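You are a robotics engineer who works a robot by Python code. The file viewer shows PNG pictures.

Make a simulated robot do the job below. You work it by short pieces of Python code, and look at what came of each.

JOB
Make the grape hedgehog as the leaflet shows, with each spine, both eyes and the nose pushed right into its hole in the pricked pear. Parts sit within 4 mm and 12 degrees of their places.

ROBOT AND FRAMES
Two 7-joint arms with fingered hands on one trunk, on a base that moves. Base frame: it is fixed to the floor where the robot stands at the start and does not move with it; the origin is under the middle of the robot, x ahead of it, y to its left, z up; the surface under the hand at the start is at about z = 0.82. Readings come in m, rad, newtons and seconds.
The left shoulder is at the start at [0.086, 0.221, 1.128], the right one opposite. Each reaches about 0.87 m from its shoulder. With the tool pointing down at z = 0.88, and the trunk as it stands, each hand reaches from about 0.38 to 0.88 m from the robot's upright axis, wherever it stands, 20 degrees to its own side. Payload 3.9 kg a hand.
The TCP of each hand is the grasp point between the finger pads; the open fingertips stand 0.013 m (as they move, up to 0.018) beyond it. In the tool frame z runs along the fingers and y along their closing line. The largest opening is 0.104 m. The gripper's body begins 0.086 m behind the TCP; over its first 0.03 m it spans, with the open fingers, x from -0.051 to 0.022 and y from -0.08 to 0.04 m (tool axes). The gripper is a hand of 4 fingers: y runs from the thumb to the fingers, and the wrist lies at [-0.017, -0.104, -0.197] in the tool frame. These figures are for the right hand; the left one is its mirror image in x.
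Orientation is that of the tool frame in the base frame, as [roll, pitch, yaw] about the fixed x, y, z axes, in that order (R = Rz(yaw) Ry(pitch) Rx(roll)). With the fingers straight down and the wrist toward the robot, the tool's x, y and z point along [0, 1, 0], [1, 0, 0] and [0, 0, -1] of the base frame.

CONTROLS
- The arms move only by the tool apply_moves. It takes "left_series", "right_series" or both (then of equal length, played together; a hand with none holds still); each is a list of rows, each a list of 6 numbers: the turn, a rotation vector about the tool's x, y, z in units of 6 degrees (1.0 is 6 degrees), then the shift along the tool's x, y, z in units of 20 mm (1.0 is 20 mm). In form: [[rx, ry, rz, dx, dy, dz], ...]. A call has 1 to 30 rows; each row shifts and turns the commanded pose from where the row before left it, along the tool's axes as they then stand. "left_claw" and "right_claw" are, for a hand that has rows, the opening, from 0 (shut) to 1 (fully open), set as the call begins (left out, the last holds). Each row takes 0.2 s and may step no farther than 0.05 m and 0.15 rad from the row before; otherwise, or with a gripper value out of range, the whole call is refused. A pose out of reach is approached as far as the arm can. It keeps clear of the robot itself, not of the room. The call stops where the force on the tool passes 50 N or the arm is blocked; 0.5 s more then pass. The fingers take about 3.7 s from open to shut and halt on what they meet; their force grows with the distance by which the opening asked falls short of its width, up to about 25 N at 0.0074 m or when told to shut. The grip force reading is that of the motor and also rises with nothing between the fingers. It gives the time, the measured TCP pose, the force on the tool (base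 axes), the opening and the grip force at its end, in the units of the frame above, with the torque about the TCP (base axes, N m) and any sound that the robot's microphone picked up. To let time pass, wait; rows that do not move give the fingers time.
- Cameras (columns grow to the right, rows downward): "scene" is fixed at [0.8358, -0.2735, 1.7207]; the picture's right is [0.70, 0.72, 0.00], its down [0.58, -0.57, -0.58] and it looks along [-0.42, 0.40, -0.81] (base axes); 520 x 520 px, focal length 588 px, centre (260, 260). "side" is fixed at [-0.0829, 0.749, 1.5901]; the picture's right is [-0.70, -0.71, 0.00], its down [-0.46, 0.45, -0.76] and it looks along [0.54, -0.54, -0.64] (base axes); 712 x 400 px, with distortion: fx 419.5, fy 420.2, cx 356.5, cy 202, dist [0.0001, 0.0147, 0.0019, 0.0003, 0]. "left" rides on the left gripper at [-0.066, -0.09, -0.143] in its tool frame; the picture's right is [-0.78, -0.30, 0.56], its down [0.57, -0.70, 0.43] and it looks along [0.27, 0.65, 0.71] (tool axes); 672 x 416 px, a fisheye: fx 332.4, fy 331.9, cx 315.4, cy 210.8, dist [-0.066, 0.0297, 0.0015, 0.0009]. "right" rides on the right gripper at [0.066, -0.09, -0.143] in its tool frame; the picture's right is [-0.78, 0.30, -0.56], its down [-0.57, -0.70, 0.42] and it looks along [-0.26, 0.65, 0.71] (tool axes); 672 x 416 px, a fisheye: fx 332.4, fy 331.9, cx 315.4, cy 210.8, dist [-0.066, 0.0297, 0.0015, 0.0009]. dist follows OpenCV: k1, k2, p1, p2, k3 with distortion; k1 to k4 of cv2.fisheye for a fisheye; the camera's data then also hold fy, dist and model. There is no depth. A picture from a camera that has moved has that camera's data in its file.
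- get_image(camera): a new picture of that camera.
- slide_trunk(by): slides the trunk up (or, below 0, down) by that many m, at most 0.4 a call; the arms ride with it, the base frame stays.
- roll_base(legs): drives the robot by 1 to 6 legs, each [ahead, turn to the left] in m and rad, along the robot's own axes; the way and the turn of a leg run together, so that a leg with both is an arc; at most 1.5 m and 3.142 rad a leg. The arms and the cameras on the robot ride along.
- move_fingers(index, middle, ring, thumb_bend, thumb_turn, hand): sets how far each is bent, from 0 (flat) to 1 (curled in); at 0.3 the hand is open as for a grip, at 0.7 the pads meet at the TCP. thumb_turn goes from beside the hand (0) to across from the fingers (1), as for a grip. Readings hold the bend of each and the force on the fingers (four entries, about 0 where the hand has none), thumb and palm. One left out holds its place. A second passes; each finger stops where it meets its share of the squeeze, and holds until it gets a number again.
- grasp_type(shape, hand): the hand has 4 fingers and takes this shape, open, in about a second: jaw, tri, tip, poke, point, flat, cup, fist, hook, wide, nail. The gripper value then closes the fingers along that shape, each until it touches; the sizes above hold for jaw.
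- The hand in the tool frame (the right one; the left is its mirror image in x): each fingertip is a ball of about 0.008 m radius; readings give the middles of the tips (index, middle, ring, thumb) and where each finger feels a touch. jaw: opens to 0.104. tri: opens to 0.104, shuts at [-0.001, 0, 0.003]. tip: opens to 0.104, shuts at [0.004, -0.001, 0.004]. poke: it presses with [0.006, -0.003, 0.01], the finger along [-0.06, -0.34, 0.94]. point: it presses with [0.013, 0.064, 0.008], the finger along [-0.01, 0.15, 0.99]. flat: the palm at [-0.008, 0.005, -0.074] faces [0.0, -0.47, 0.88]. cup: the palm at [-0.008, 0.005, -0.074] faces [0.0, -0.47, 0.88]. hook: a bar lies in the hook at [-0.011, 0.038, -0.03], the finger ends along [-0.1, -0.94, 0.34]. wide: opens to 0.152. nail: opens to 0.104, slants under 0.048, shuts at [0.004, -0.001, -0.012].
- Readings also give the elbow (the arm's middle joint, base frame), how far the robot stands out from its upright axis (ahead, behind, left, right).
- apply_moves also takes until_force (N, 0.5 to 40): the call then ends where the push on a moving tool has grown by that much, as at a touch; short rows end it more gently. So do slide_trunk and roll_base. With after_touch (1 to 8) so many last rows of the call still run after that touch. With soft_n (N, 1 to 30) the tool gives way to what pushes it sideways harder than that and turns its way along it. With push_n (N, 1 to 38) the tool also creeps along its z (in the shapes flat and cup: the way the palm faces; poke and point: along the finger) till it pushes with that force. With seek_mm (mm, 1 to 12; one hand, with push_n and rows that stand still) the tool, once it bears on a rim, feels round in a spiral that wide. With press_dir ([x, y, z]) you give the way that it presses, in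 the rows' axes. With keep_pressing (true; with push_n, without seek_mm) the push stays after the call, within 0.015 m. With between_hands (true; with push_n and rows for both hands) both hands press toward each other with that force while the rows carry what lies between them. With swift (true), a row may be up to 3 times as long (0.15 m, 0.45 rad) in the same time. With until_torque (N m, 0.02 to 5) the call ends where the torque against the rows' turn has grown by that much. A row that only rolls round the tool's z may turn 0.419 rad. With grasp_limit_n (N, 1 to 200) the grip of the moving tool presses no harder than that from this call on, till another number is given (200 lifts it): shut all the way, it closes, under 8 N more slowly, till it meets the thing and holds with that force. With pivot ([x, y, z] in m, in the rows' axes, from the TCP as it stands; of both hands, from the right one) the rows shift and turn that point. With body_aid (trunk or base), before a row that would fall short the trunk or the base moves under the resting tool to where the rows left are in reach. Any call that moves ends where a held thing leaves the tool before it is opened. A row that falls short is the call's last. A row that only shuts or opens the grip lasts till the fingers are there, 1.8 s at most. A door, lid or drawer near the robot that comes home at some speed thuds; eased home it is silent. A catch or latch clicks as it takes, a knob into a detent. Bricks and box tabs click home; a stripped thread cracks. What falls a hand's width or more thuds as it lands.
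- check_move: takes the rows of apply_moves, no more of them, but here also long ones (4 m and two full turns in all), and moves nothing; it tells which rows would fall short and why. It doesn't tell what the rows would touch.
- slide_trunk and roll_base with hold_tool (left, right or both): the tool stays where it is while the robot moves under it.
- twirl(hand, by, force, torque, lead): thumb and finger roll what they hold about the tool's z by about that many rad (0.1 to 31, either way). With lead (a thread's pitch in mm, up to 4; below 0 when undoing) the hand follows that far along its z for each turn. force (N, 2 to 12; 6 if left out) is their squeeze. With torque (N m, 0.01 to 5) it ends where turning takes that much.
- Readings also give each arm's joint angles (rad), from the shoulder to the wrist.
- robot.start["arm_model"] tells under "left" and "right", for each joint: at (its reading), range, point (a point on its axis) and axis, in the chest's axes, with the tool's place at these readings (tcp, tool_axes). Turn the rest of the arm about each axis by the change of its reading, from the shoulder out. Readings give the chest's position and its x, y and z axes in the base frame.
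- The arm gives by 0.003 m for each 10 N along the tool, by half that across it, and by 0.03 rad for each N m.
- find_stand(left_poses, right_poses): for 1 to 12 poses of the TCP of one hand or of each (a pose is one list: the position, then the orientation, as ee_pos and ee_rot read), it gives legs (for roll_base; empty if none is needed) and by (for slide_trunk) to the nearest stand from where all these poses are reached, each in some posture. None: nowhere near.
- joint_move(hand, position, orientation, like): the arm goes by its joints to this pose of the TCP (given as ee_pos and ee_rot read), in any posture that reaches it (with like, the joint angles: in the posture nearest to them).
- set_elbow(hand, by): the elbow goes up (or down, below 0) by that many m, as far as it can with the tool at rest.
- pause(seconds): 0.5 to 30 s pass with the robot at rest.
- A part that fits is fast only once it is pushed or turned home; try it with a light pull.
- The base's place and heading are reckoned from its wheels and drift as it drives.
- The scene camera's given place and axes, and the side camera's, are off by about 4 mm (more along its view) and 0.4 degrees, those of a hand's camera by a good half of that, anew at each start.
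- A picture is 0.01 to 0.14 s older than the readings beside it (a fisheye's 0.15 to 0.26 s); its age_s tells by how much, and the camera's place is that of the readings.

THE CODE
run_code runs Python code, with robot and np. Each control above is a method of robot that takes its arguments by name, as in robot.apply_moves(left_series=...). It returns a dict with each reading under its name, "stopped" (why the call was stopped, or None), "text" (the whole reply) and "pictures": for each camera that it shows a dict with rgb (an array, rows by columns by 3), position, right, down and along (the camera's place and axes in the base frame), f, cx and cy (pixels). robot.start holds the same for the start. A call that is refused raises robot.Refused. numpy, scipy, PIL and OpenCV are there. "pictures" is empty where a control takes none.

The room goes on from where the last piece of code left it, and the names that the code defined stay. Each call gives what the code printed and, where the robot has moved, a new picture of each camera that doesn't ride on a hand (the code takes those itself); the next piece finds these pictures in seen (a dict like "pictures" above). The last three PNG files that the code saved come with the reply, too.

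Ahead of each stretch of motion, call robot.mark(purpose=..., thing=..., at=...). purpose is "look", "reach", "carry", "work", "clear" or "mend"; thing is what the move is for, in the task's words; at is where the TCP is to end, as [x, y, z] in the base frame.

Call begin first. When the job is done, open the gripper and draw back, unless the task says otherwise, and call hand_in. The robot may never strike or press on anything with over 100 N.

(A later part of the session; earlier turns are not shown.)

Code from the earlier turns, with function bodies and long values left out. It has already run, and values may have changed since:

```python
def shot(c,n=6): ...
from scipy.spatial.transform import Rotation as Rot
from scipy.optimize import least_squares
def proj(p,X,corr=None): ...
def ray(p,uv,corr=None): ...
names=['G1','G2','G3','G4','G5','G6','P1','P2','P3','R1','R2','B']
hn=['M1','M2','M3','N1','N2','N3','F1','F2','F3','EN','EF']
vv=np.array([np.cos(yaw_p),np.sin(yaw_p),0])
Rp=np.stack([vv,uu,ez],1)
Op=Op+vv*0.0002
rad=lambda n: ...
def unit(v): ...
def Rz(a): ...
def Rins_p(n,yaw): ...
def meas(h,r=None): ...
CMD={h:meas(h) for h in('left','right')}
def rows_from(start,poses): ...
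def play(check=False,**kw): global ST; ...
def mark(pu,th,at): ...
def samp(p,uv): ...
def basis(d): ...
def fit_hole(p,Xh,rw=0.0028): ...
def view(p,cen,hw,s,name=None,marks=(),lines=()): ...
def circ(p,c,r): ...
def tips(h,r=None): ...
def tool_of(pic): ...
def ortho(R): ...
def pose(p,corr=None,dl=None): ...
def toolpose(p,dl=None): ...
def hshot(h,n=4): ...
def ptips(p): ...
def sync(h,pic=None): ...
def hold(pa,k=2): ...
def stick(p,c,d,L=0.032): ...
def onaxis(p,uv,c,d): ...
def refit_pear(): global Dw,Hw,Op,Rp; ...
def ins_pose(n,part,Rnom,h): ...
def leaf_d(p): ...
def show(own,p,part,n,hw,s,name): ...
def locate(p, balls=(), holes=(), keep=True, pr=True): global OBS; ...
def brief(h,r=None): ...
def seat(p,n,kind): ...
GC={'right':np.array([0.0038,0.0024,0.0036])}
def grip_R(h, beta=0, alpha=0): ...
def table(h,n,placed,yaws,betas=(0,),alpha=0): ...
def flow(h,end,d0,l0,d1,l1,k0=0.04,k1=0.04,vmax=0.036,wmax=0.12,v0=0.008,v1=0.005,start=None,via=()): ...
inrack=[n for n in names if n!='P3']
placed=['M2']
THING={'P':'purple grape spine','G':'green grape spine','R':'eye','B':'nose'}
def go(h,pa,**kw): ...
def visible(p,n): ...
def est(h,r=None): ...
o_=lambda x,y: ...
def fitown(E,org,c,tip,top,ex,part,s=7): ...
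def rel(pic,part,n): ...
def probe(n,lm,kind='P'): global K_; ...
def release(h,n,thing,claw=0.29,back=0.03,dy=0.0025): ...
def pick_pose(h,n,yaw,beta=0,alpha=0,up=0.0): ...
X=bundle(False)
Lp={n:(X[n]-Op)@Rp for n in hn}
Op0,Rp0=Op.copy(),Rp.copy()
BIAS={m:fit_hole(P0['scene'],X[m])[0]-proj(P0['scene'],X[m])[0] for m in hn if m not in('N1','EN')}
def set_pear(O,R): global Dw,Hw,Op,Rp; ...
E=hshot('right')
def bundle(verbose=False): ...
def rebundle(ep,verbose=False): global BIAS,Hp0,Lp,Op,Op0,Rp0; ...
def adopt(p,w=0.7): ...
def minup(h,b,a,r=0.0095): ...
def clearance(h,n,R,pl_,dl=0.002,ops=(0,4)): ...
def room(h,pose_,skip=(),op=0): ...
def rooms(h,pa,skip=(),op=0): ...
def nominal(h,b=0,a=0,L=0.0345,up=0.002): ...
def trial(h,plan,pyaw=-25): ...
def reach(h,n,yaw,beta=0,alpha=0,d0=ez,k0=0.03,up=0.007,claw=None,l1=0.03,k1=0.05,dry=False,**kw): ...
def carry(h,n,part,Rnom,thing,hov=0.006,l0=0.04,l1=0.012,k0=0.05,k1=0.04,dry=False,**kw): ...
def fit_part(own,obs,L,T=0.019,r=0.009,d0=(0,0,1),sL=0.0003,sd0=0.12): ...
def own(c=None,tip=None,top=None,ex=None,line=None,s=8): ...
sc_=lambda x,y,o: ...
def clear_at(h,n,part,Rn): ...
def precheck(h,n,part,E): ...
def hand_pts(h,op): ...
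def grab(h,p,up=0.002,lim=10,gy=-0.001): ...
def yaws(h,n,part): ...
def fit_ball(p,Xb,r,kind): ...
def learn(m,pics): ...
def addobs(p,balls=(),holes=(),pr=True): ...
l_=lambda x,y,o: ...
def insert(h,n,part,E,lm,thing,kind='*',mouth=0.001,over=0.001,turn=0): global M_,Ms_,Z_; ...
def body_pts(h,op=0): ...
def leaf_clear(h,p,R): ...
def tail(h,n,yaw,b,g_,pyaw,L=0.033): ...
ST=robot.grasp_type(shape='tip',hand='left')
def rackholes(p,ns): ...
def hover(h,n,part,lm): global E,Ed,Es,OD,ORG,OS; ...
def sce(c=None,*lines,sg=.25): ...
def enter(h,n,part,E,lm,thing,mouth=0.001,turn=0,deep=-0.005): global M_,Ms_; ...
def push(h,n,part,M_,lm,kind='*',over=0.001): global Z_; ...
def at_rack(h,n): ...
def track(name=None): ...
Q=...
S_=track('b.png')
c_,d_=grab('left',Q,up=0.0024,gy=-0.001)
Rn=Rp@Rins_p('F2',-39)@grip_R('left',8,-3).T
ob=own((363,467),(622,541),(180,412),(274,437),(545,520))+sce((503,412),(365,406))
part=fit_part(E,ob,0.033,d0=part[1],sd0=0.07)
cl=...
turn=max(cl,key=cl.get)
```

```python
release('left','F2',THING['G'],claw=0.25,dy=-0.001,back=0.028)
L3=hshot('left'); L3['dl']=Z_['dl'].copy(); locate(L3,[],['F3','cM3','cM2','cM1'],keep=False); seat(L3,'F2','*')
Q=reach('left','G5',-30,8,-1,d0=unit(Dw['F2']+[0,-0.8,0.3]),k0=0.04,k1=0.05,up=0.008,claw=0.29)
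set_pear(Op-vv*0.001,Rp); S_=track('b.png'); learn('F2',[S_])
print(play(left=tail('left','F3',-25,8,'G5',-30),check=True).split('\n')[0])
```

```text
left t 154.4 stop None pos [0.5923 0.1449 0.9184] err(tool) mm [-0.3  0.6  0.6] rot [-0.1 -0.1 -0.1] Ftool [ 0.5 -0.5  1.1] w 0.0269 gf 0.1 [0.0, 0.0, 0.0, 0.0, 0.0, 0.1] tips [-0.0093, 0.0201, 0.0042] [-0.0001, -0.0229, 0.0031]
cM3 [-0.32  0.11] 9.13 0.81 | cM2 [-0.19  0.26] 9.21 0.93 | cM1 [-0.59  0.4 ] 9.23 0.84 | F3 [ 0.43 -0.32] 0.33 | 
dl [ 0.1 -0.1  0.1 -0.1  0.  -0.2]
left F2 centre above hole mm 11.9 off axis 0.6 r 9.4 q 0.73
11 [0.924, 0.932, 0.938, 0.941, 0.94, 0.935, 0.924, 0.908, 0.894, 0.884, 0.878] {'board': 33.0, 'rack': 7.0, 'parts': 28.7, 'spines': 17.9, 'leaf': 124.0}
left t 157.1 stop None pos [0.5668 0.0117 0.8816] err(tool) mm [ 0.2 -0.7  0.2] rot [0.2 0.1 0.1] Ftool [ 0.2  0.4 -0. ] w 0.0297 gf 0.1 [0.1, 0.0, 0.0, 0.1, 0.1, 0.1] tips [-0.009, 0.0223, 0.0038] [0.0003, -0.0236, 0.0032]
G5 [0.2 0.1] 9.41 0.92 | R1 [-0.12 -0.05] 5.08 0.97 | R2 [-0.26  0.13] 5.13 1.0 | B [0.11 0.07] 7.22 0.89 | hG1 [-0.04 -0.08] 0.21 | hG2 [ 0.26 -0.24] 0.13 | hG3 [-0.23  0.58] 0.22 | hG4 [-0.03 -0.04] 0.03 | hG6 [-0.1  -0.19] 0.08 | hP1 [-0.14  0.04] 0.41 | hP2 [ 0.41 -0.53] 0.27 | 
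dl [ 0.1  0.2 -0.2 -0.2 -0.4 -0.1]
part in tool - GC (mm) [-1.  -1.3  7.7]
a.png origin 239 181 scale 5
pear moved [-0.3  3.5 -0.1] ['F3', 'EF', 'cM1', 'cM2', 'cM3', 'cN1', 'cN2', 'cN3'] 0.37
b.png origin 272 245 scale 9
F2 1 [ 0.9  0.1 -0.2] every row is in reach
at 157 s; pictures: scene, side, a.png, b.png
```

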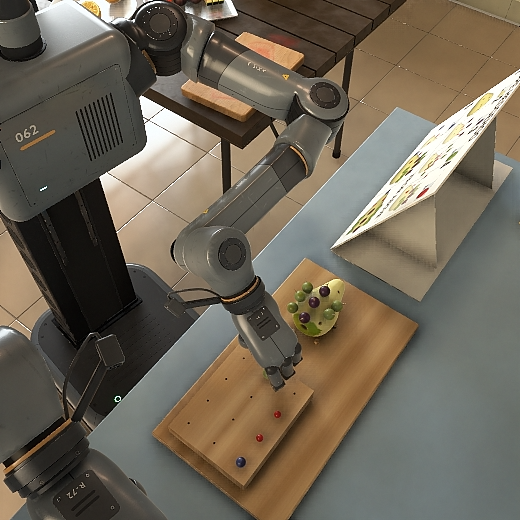

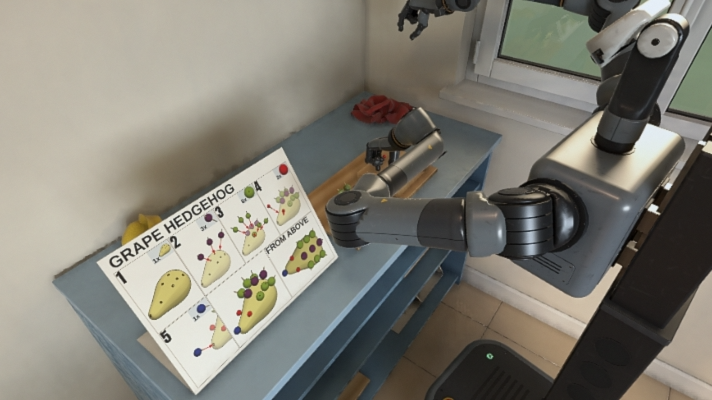

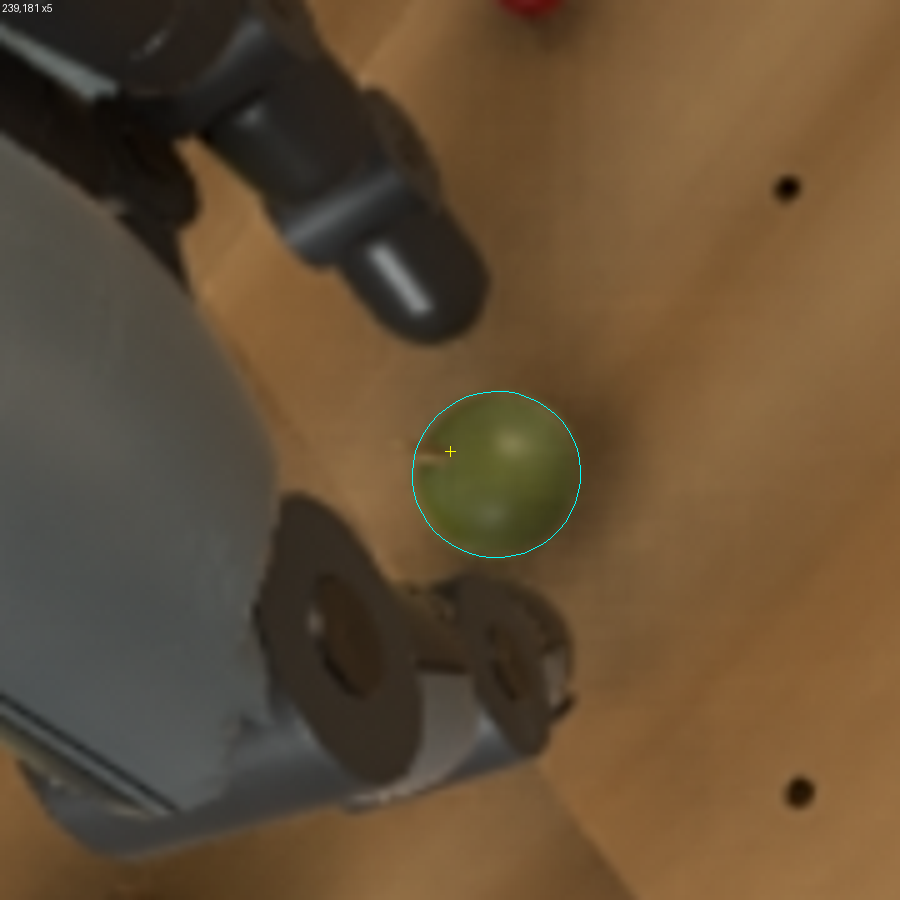

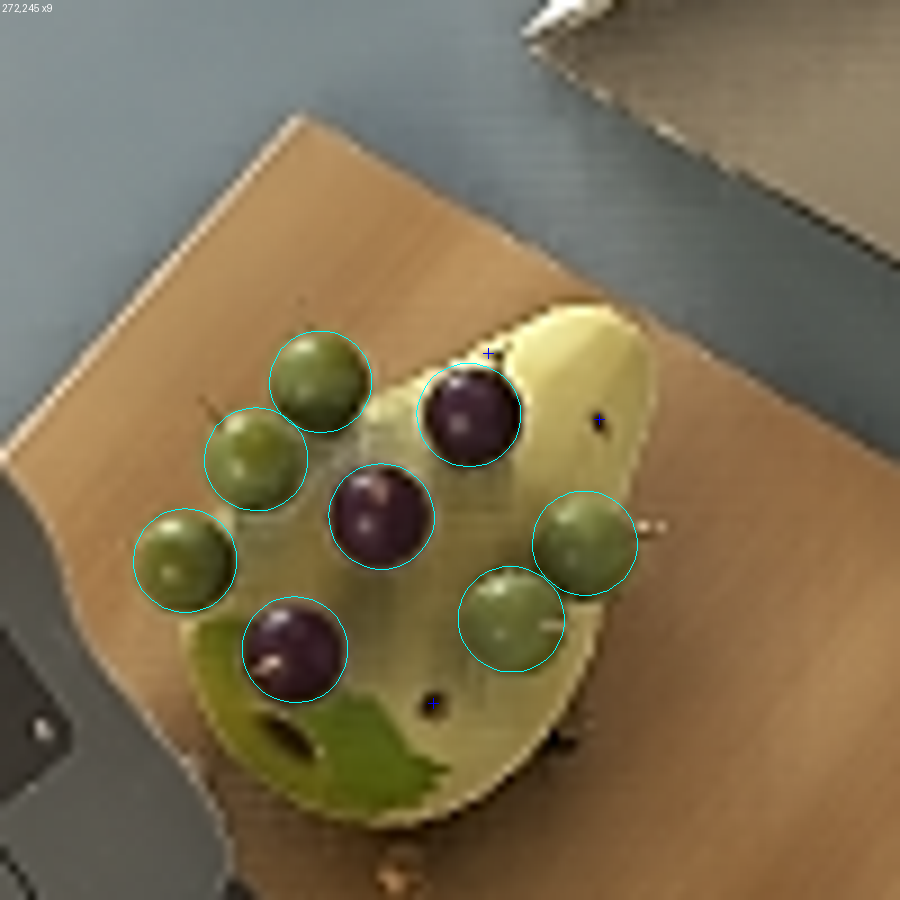

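```python
c_,d_=grab('left',Q,up=0.0022,gy=-0.001); part=(c_+d_*0.002,d_,0.033); inrack.remove('G5')
Rn=Rp@Rins_p('F3',-25)@grip_R('left',8,-1).T
carry('left','F3',part,Rn,THING['G'],k0=0.025,k1=0.025,l0=0.04,l1=0.008,hov=0.0065)
hover('left','F3',part,['F3','cM3','cM2'])
```

```text
left t 157.8 stop None pos [0.5675 0.011  0.8765] err(tool) mm [-0.2  0.2 -0.6] rot [-0.  -0.   0.1] Ftool [-0.4  1.   0.8] w 0.0297 gf 0.0 [0.0, 0.1, 0.0, 0.0, 0.1, 0.0] tips [-0.009, 0.0223, 0.0038] [0.0003, -0.0236, 0.0032]
left t 159.5 stop None pos [0.5678 0.0112 0.8764] err(tool) mm [-0.   0.4 -0.4] rot [-0.  -0.   0.1] Ftool [ 0. -0. -0.] w 0.0155 gf 9.9 [7.7, 0.1, 0.1, 0.1, 7.6, 0.1] tips [-0.0077, 0.0111, 0.0045] [0.0012, -0.0164, 0.0021]
   ['left_touch: [[-0.0061, 0.0065, 0.0047], -, -, [0.0001, -0.0108, 0.004]]']
14 tip z [0.844, 0.856, 0.871, 0.887, 0.89, 0.892, 0.893, 0.894, 0.894, 0.894, 0.894, 0.892, 0.888, 0.885] pear [63, 54, 46, 38, 30, 21, 12, 6] tip-spines 12.6 {'board': 42.8, 'rack': 19.4, 'parts': 41.2, 'spines': 23.9, 'leaf': 189.2}
left t 162.9 stop None pos [0.601  0.1066 0.9043] err(tool) mm [-1.1  0.8 -1.6] rot [-0.1 -0.2  0. ] Ftool [-0.3  0.1  0.3] w 0.0156 gf 9.8 [7.8, 0.0, 0.0, 0.0, 7.8, 0.0] tips [-0.0077, 0.0111, 0.0045] [0.0001, -0.0175, 0.0019]
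   ['left_touch: [[-0.0062, 0.0074, 0.005], -, -, [-0.0014, -0.011, 0.0034]]']
cM3 [-0.4  0.1] 9.22 0.93 | cM2 [-0.64  0.62] 9.29 0.73 | F3 [ 0.46 -0.54] 0.19 | 
dl [ 0.1 -0.   0.  -0.5  1.   2. ]
tip height mm 8.2 lateral(tool) [ 0.2 -0.8  0. ] angle 0.2
a.png origin 288 219 scale 8
b.png origin 298 303 scale 16
at 163 s; pictures: scene, side, a.png, b.png
```

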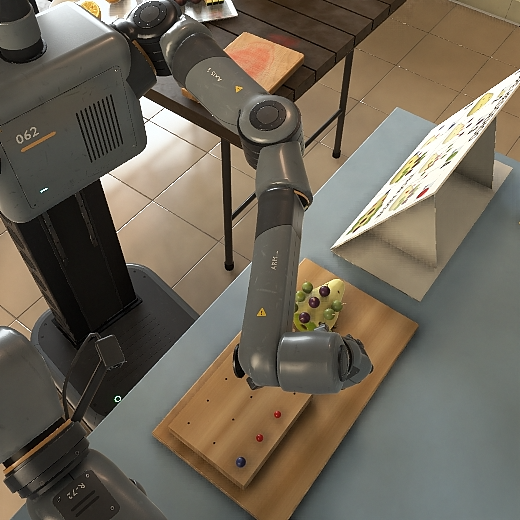

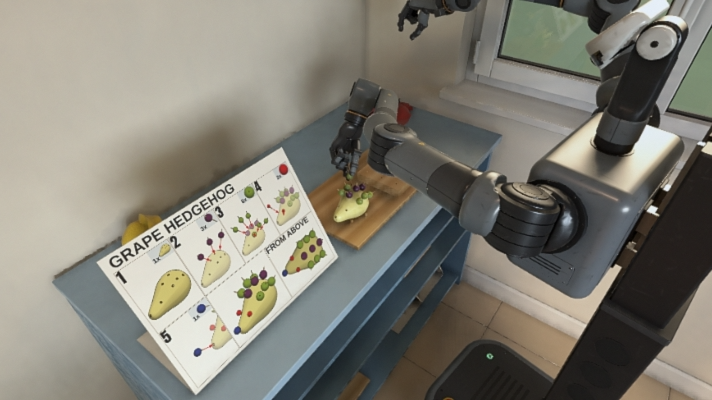

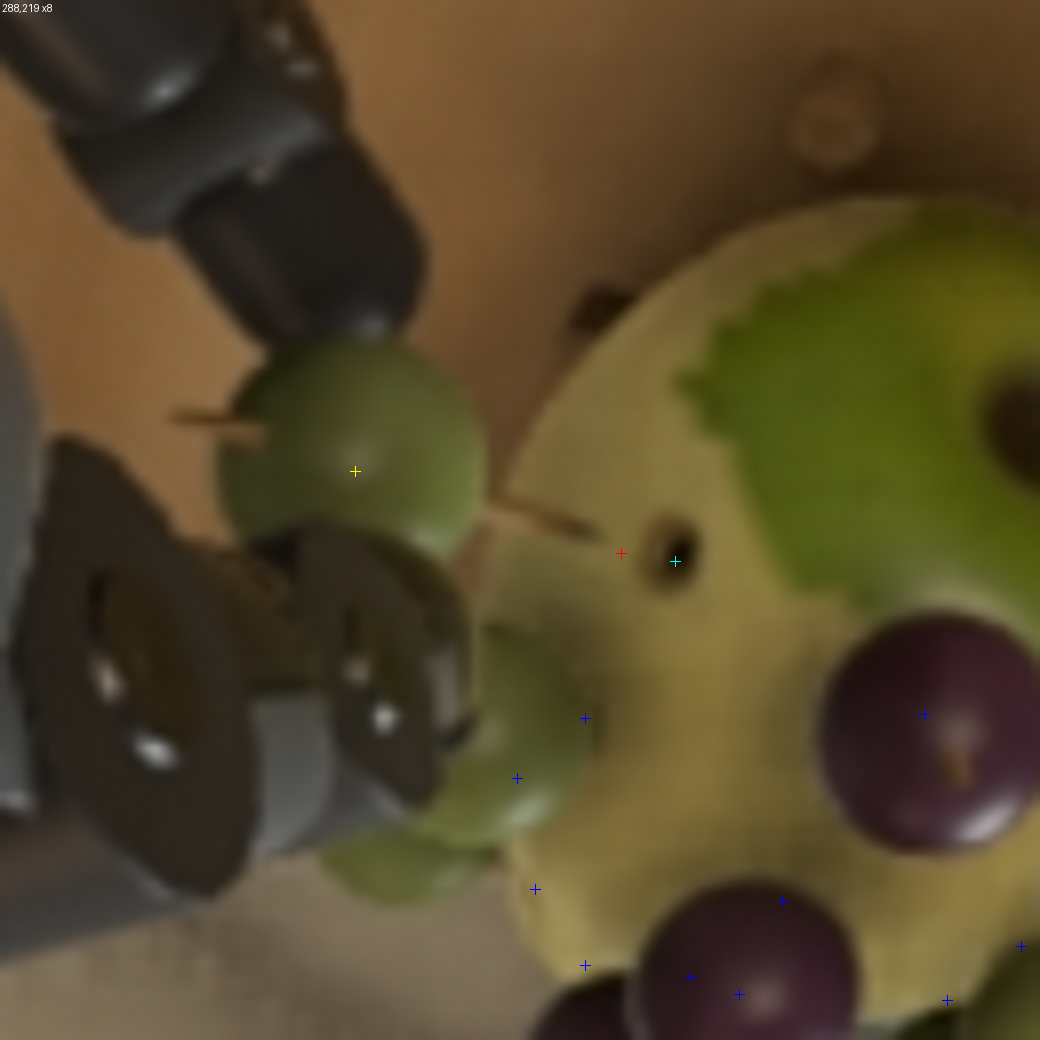

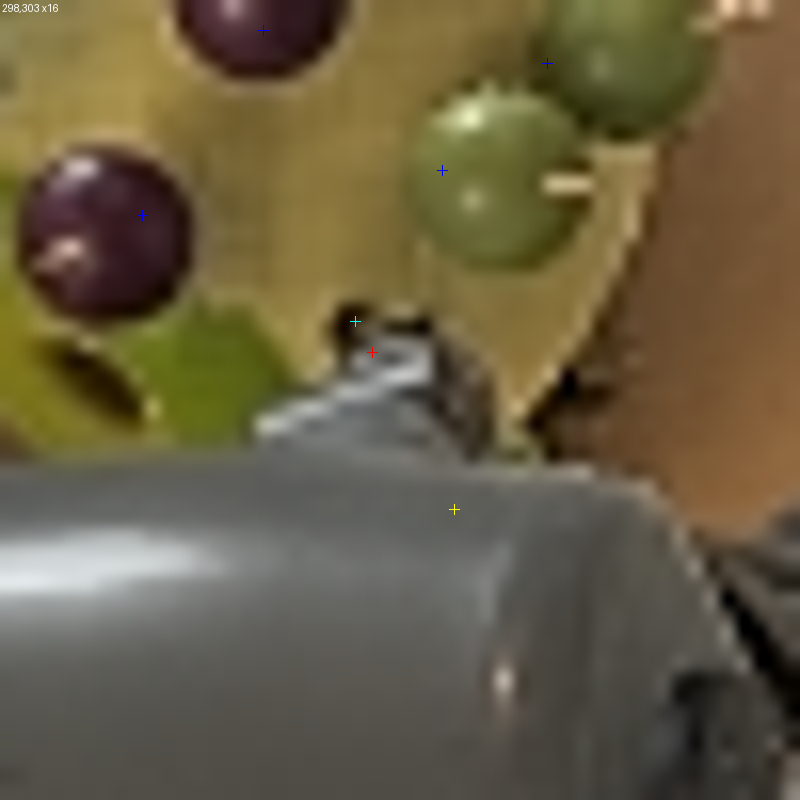

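```python
def aim(n,uv):
    o,v=ray(E,np.array(uv)/8+ORG); w=o+v*((Hw[n]-o)@v); print('aim shift',((w-Hw[n])*1000).round(1)); Hw[n]=w
aim('F3',(677,554))
ob=own((351,468),(613,545),(165,412),(258,436),(550,521))
part=fit_part(E,ob,0.033,d0=part[1],sd0=0.06); rel(E,part,'F3'); yaws('left','F3',part)
cl={y:clear_at('left','F3',part,Rot.from_rotvec(Dw['F3']*np.radians(y)).as_matrix()@toolpose(E)[1]) for y in range(-6,7)}; turn=max(cl,key=cl.get); print(turn,cl[turn],ST['left_joint angles'])
assert cl[turn]>1.5 and part[1]@d_>0.995
insert('left','F3',part,E,['cM3','cM2'],THING['G'],turn=turn,over=0.0008)
```

```text
aim shift [ 0.2 -0.3 -0.5]
c [-4.1 -3.3  3.3] mid [-3.8 -3.2  3.2] d [-0.141  0.011  0.99 ] L 33.0 tip [-8.7 -2.9 36. ] res [-0.3 -0.6  0.3 -0.6 -0.7 -0.3  1.3  1.1  0.6 -0.1 -0.   0.1  0.   0.1 -0.4 -0.1]
tip height mm 10.0 lateral(tool) [-0.2 -1.  -0. ] angle 1.6
{-10: 1.1, -5: 2.3, 0: 3.4, 5: 1.9, 10: -0.2}
0 3.4472867923747343 [1.548, 0.309, -1.503, 0.913, 1.388, -1.932, 0.559]
tip height mm 10.0 lateral(tool) [-0.2 -1.  -0. ] angle 1.6
left t 163.9 stop None pos [0.5953 0.1129 0.9011] err(tool) mm [ 0.8 -0.8 -0. ] rot [-0.2  0.1 -0.1] Ftool [ 0.1  0.3 -0. ] w 0.0154 gf 10.0 [8.0, 0.1, 0.0, 0.0, 8.0, 0.0] tips [-0.0077, 0.0111, 0.0045] [-0.0006, -0.017, 0.0021]
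   ['left_touch: [[-0.0063, 0.0064, 0.0051], -, -, [-0.0012, -0.0112, 0.0038]]']
cM3 [-0.   -0.04] 9.19 0.93 | cM2 [-0.14  0.45] 9.29 0.79 | 
dl [-0.  -0.1  0.   0.1 -0.4 -1.2]
tip height mm 0.8 lateral(tool) [-0.   0.2 -0. ] angle 0.2
a.png origin 292 223 scale 7
c.png origin 292 297 scale 12
tip height mm 0.8 lateral(tool) [-0.   0.2 -0. ] angle 0.2
left t 166.1 stop None pos [0.5782 0.1252 0.8878] err(tool) mm [ 1.3 -0.4  0.1] rot [-0.2 -0.  -0.1] Ftool [ 0.9 -1.6 -2.6] w 0.0148 gf 10.0 [7.7, 0.0, 0.0, 0.1, 9.8, 0.0] tips [-0.0077, 0.0111, 0.0045] [-0.0006, -0.017, 0.0021]
   ['left_touch: [[-0.0062, 0.006, 0.0043], -, -, [-0.0009, -0.0101, 0.0037]]']
cM3 [-0.36  0.21] 9.05 0.92 | cM2 [0.26 0.02] 9.15 0.74 | 
dl [ 0.  -0.  -0.   0.1 -0.5 -0.7]
tip height mm -23.8 lateral(tool) [0.6 0.2 0.1] angle 0.2
left F3 centre above hole mm 9.4 off axis 0.4 r 9.3 q 0.41
b.png origin 277 208 scale 7
at 166 s; pictures: scene, side, a.png, c.png, b.png
```

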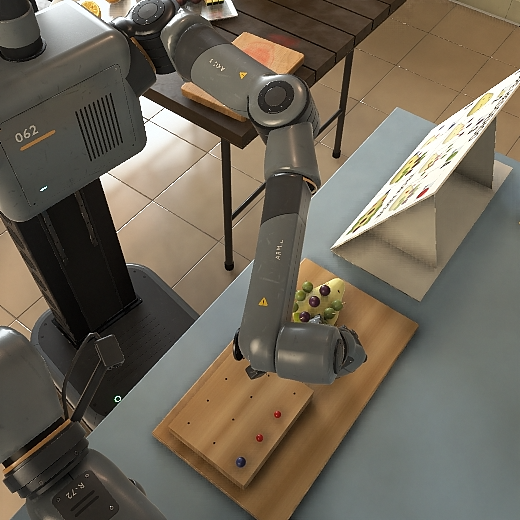

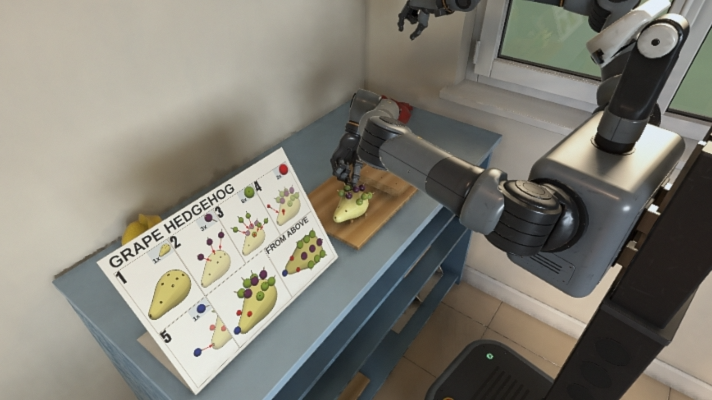

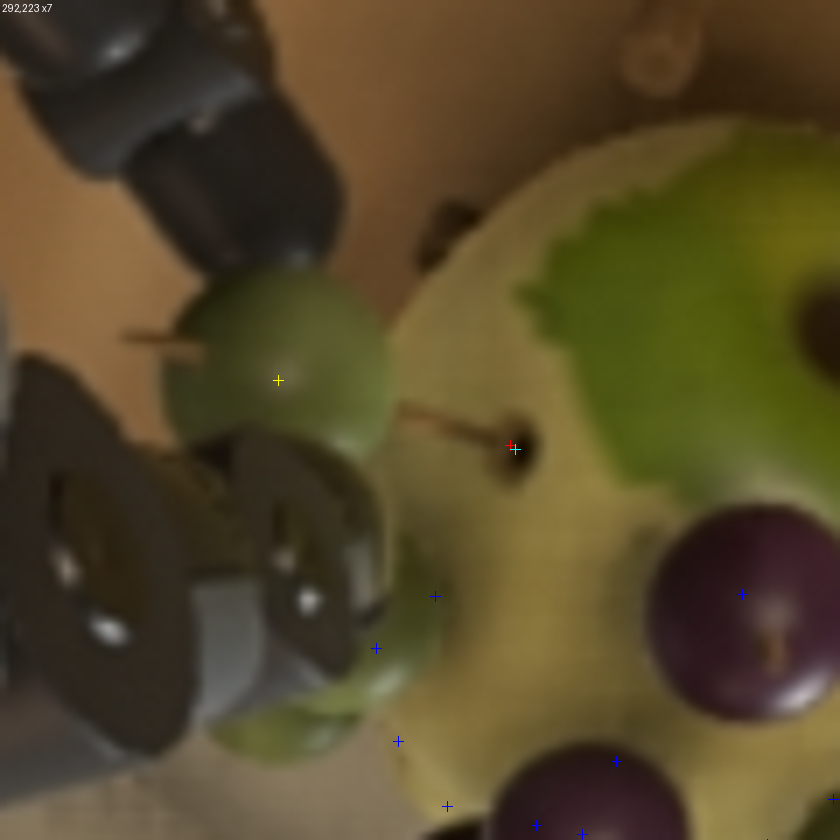

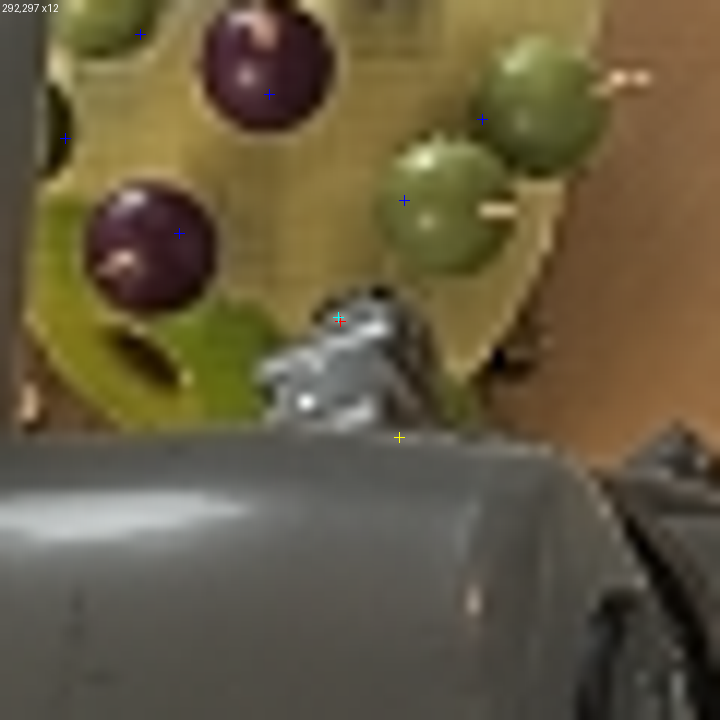

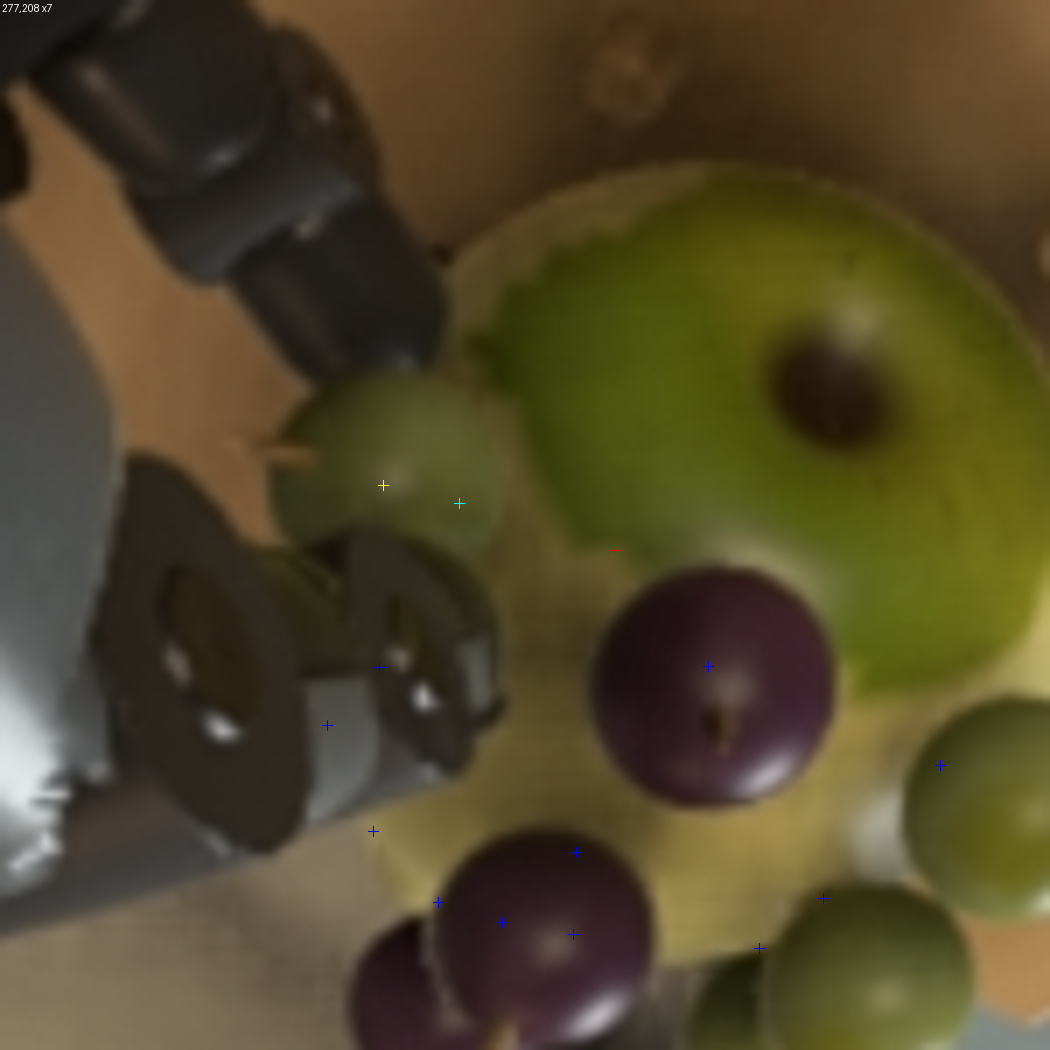

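```python
import inspect
from PIL import Image
s_=shot('scene',3); d_=shot('side',3); l_=hshot('left')
Image.fromarray(np.uint8(s_['rgb'])).resize((1040,1040),Image.LANCZOS).save('a.png')
Image.fromarray(np.uint8(d_['rgb'])).resize((1424,800),Image.LANCZOS).save('b.png')
Image.fromarray(np.uint8(l_['rgb'])).resize((1344,832),Image.LANCZOS).save('c.png')
```

```text
at 167 s; pictures: a.png, b.png, c.png
```

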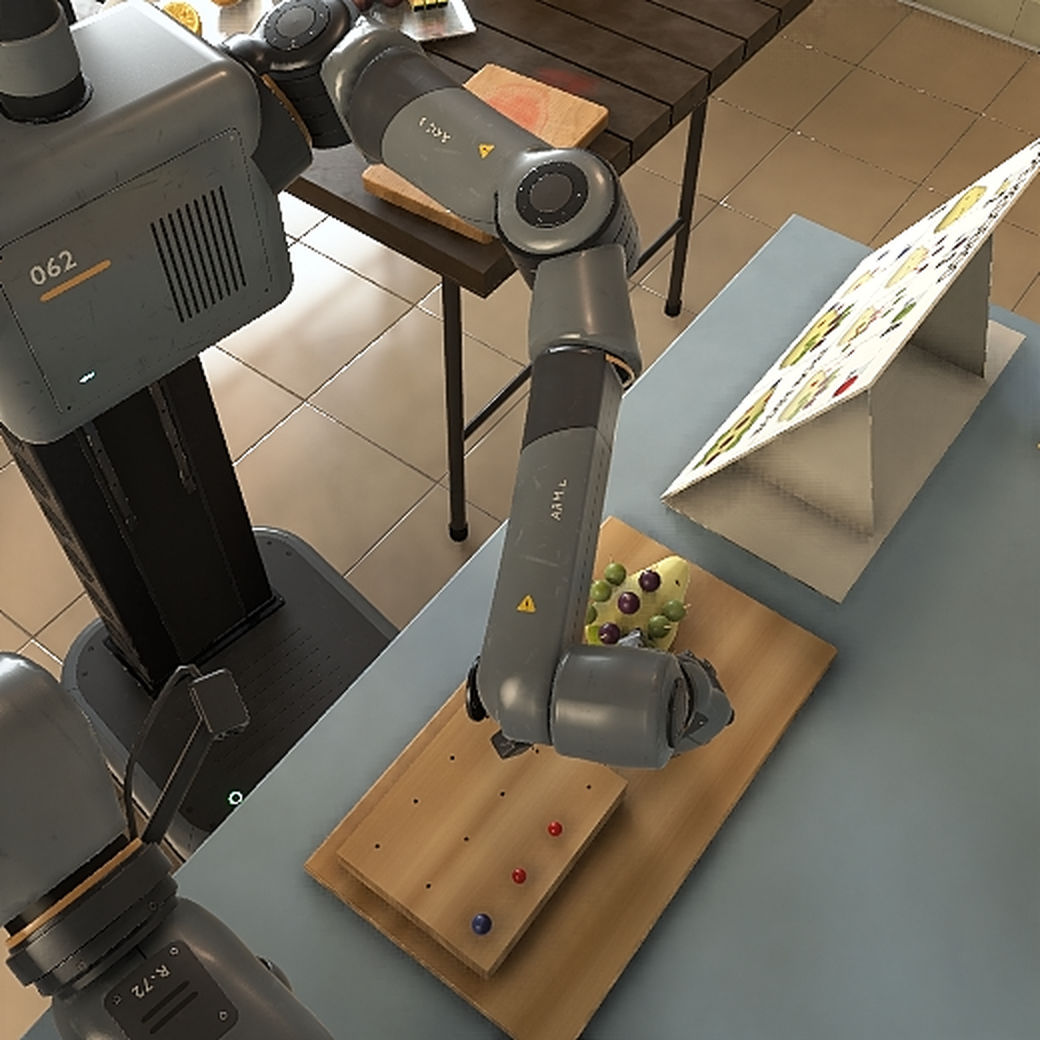

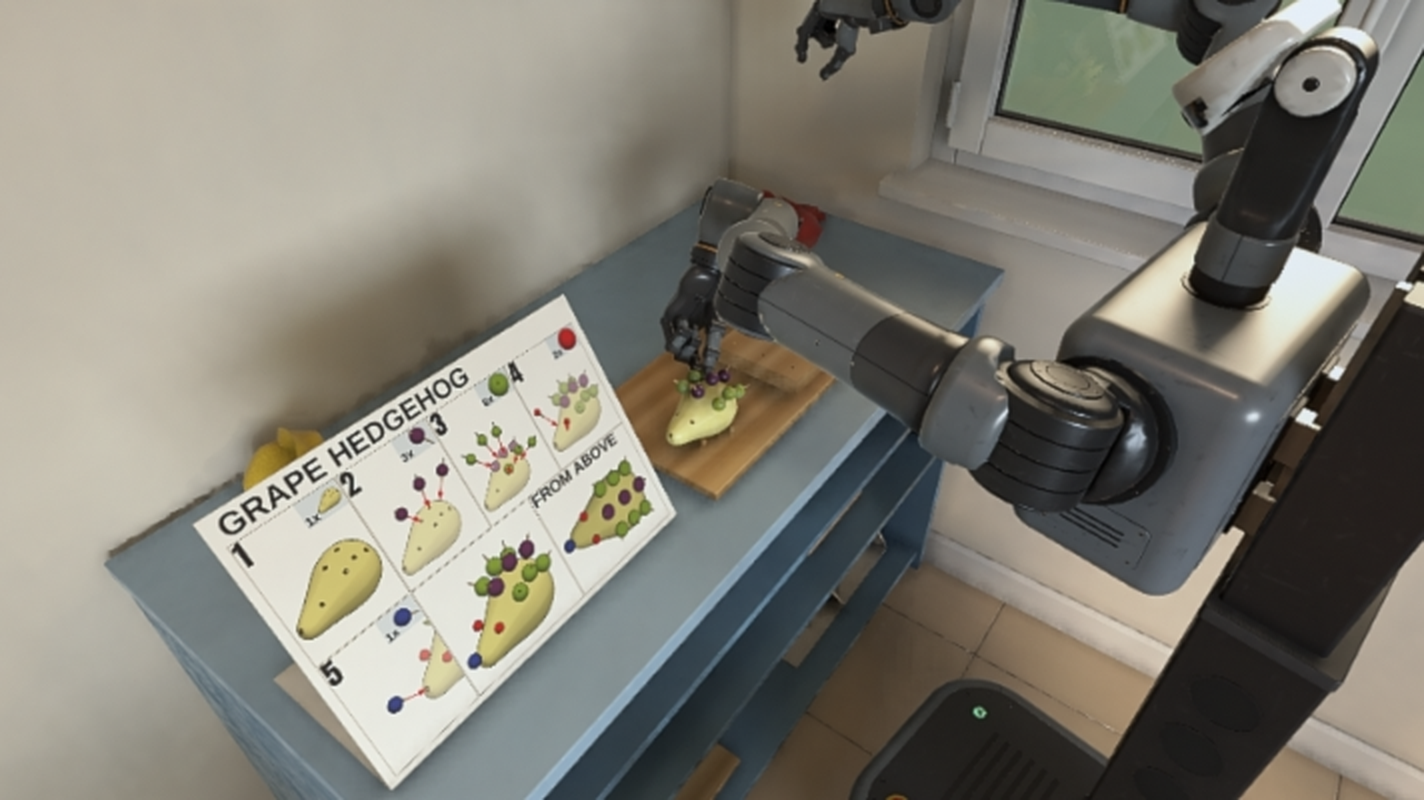

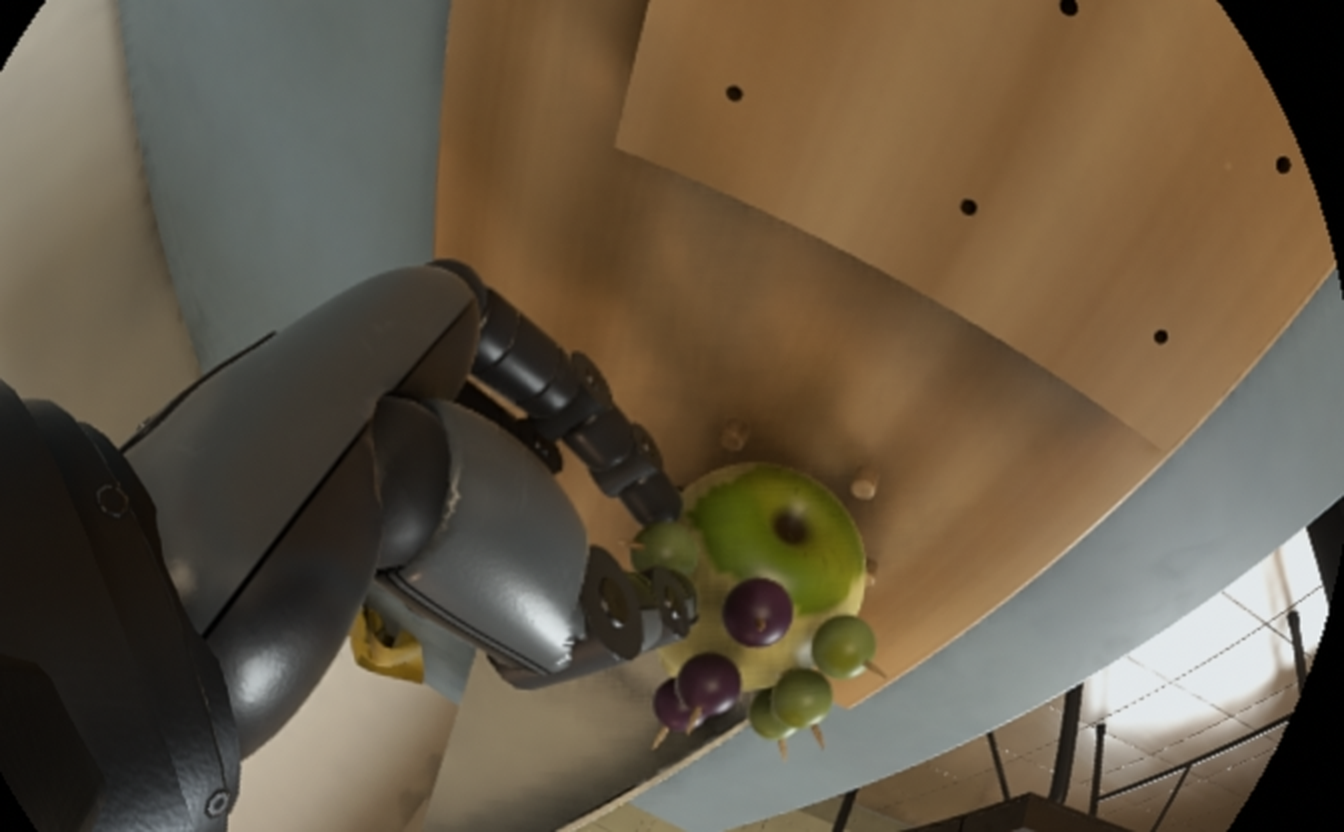

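```python
p0,R_=CMD['left']
print(play(left=[(p0+Dw['F3']*z,R_) for z in (0.006,0.016,0.028)],check=True))
print(rooms('left',[(p0+R_@[0,-0.001,0]+Dw['F3']*z,R_) for z in (0,0.006,0.016,0.028)],op=5))
release('left','F3',THING['G'],claw=0.25,dy=-0.001,back=0.028)
l_=hshot('left'); locate(l_,[],['cM3','cN3','cM2','cN2'],keep=False); seat(l_,'F3','*')
view(l_,proj(l_,Hw['F3'])[0],90,5,'a.png')
```

```text
every row is in reach
left fingertips at the last pose, as now bent (base frame): [[0.6, 0.11, 0.887], [0.638, 0.086, 0.935], [0.647, 0.096, 0.95], [0.585, 0.109, 0.913]]
{'board': 20.9, 'rack': 40.2, 'parts': 87.8, 'spines': 4.0, 'leaf': 169.5}
left t 169.0 stop None pos [0.5954 0.1113 0.9013] err(tool) mm [-0.7 -0.1  2. ] rot [-0.1  0.1  0.1] Ftool [ 0.2 -0.6 -0.1] w 0.0276 gf 0.0 [0.0, 0.0, 0.0, 0.0, 0.0, 0.1] tips [-0.0091, 0.0191, 0.0043] [-0.0006, -0.0219, 0.0024]
cM3 [-0.04  0.42] 9.14 0.96 | cN3 [ 0.11 -0.63] 9.2 0.77 | cM2 [-0.18  0.62] 9.22 0.77 | cN2 [-0.02 -0.23] 9.36 0.76 | 
dl [-0.   0.  -0.   0.1 -0.2 -0.5]
left F3 centre above hole mm 9.7 off axis 0.2 r 9.3 q 0.6
a.png origin 275 196 scale 5
at 169 s; pictures: scene, side, a.png
```

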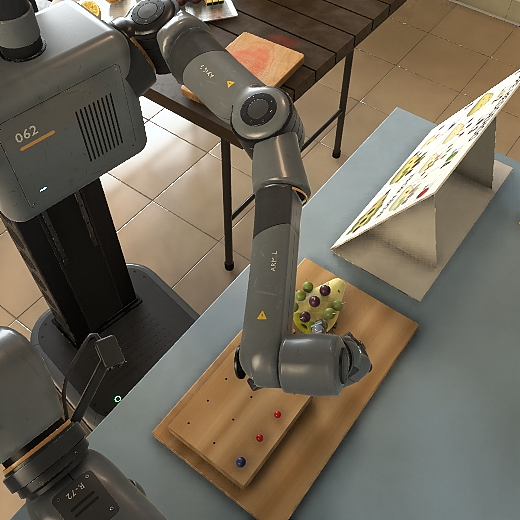

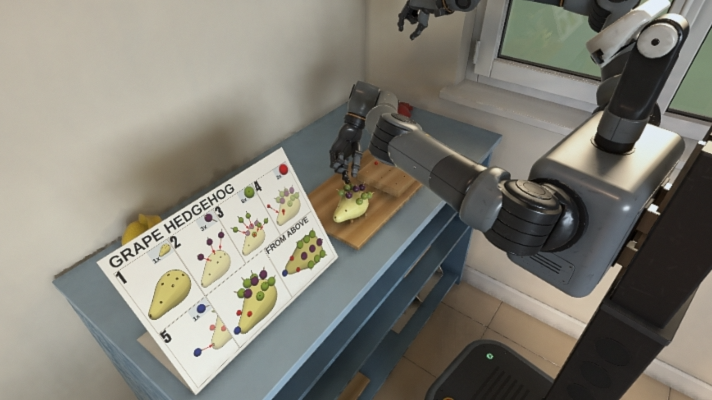

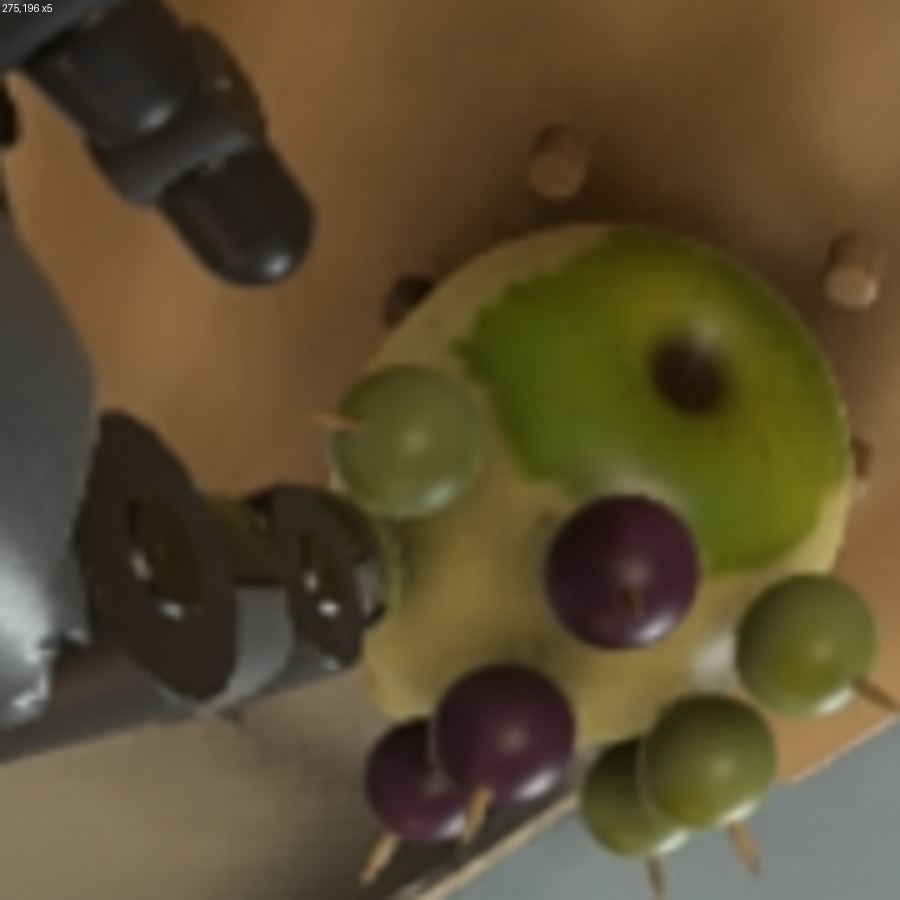

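```python
learn('F3',[l_])
tp,tR=toolpose(l_); ft=np.array(ST['left_fingertips'])
view(l_,proj(l_,tp+tR@GC['left'])[0],60,8,'a.png',lines=[(circ(l_,tp+tR@ft[i],r_),c) for i in (0,3) for r_,c in ((.006,'cyan'),(.008,'yellow'))]+[(proj(l_,[tp+tR@ft[0],tp+tR@(ft[0]+[0,0,.010])]),'red'),(proj(l_,[tp+tR@ft[0],tp+tR@(ft[0]+[0,-.010,0])]),'lime')])
for b in (0,10,20,25,40,60):
    print(b,[round(minup('left',b,a,0.0052)*1000,1) for a in (-10,0,10)])
S_=shot('scene',4)
view(S_,proj(S_,X['R2'])[0],40,12,'b.png',lines=[(circ(S_,X[m],rad(m)),'cyan') for m in inrack])
print({m:(X[m].round(4),rad(m)) for m in inrack}, rad('EF'), rad('NO'))
print(ST['left_joint angles'])
```

```text
F3 1 [-0.1 -0.1 -0.2] a.png origin 269 211 scale 8
0 [np.float64(8.4), np.float64(5.0), np.float64(8.4)]
10 [np.float64(8.7), np.float64(5.3), np.float64(8.8)]
20 [np.float64(8.7), np.float64(5.7), np.float64(9.2)]
25 [np.float64(8.7), np.float64(5.8), np.float64(9.3)]
40 [np.float64(8.0), np.float64(5.7), np.float64(9.1)]
60 [np.float64(6.2), np.float64(4.4), np.float64(7.9)]
b.png origin 219 398 scale 12
{'R1': (array([ 0.6225, -0.0285,  0.8655]), 0.0055), 'R2': (array([ 0.6294, -0.073 ,  0.8656]), 0.0055), 'B': (array([ 0.6365, -0.1172,  0.8678]), 0.0075)} 0.0055 0.0075
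[1.623, 0.304, -1.681, 0.909, 1.573, -1.862, 0.565]
at 169 s; pictures: a.png, b.png
```

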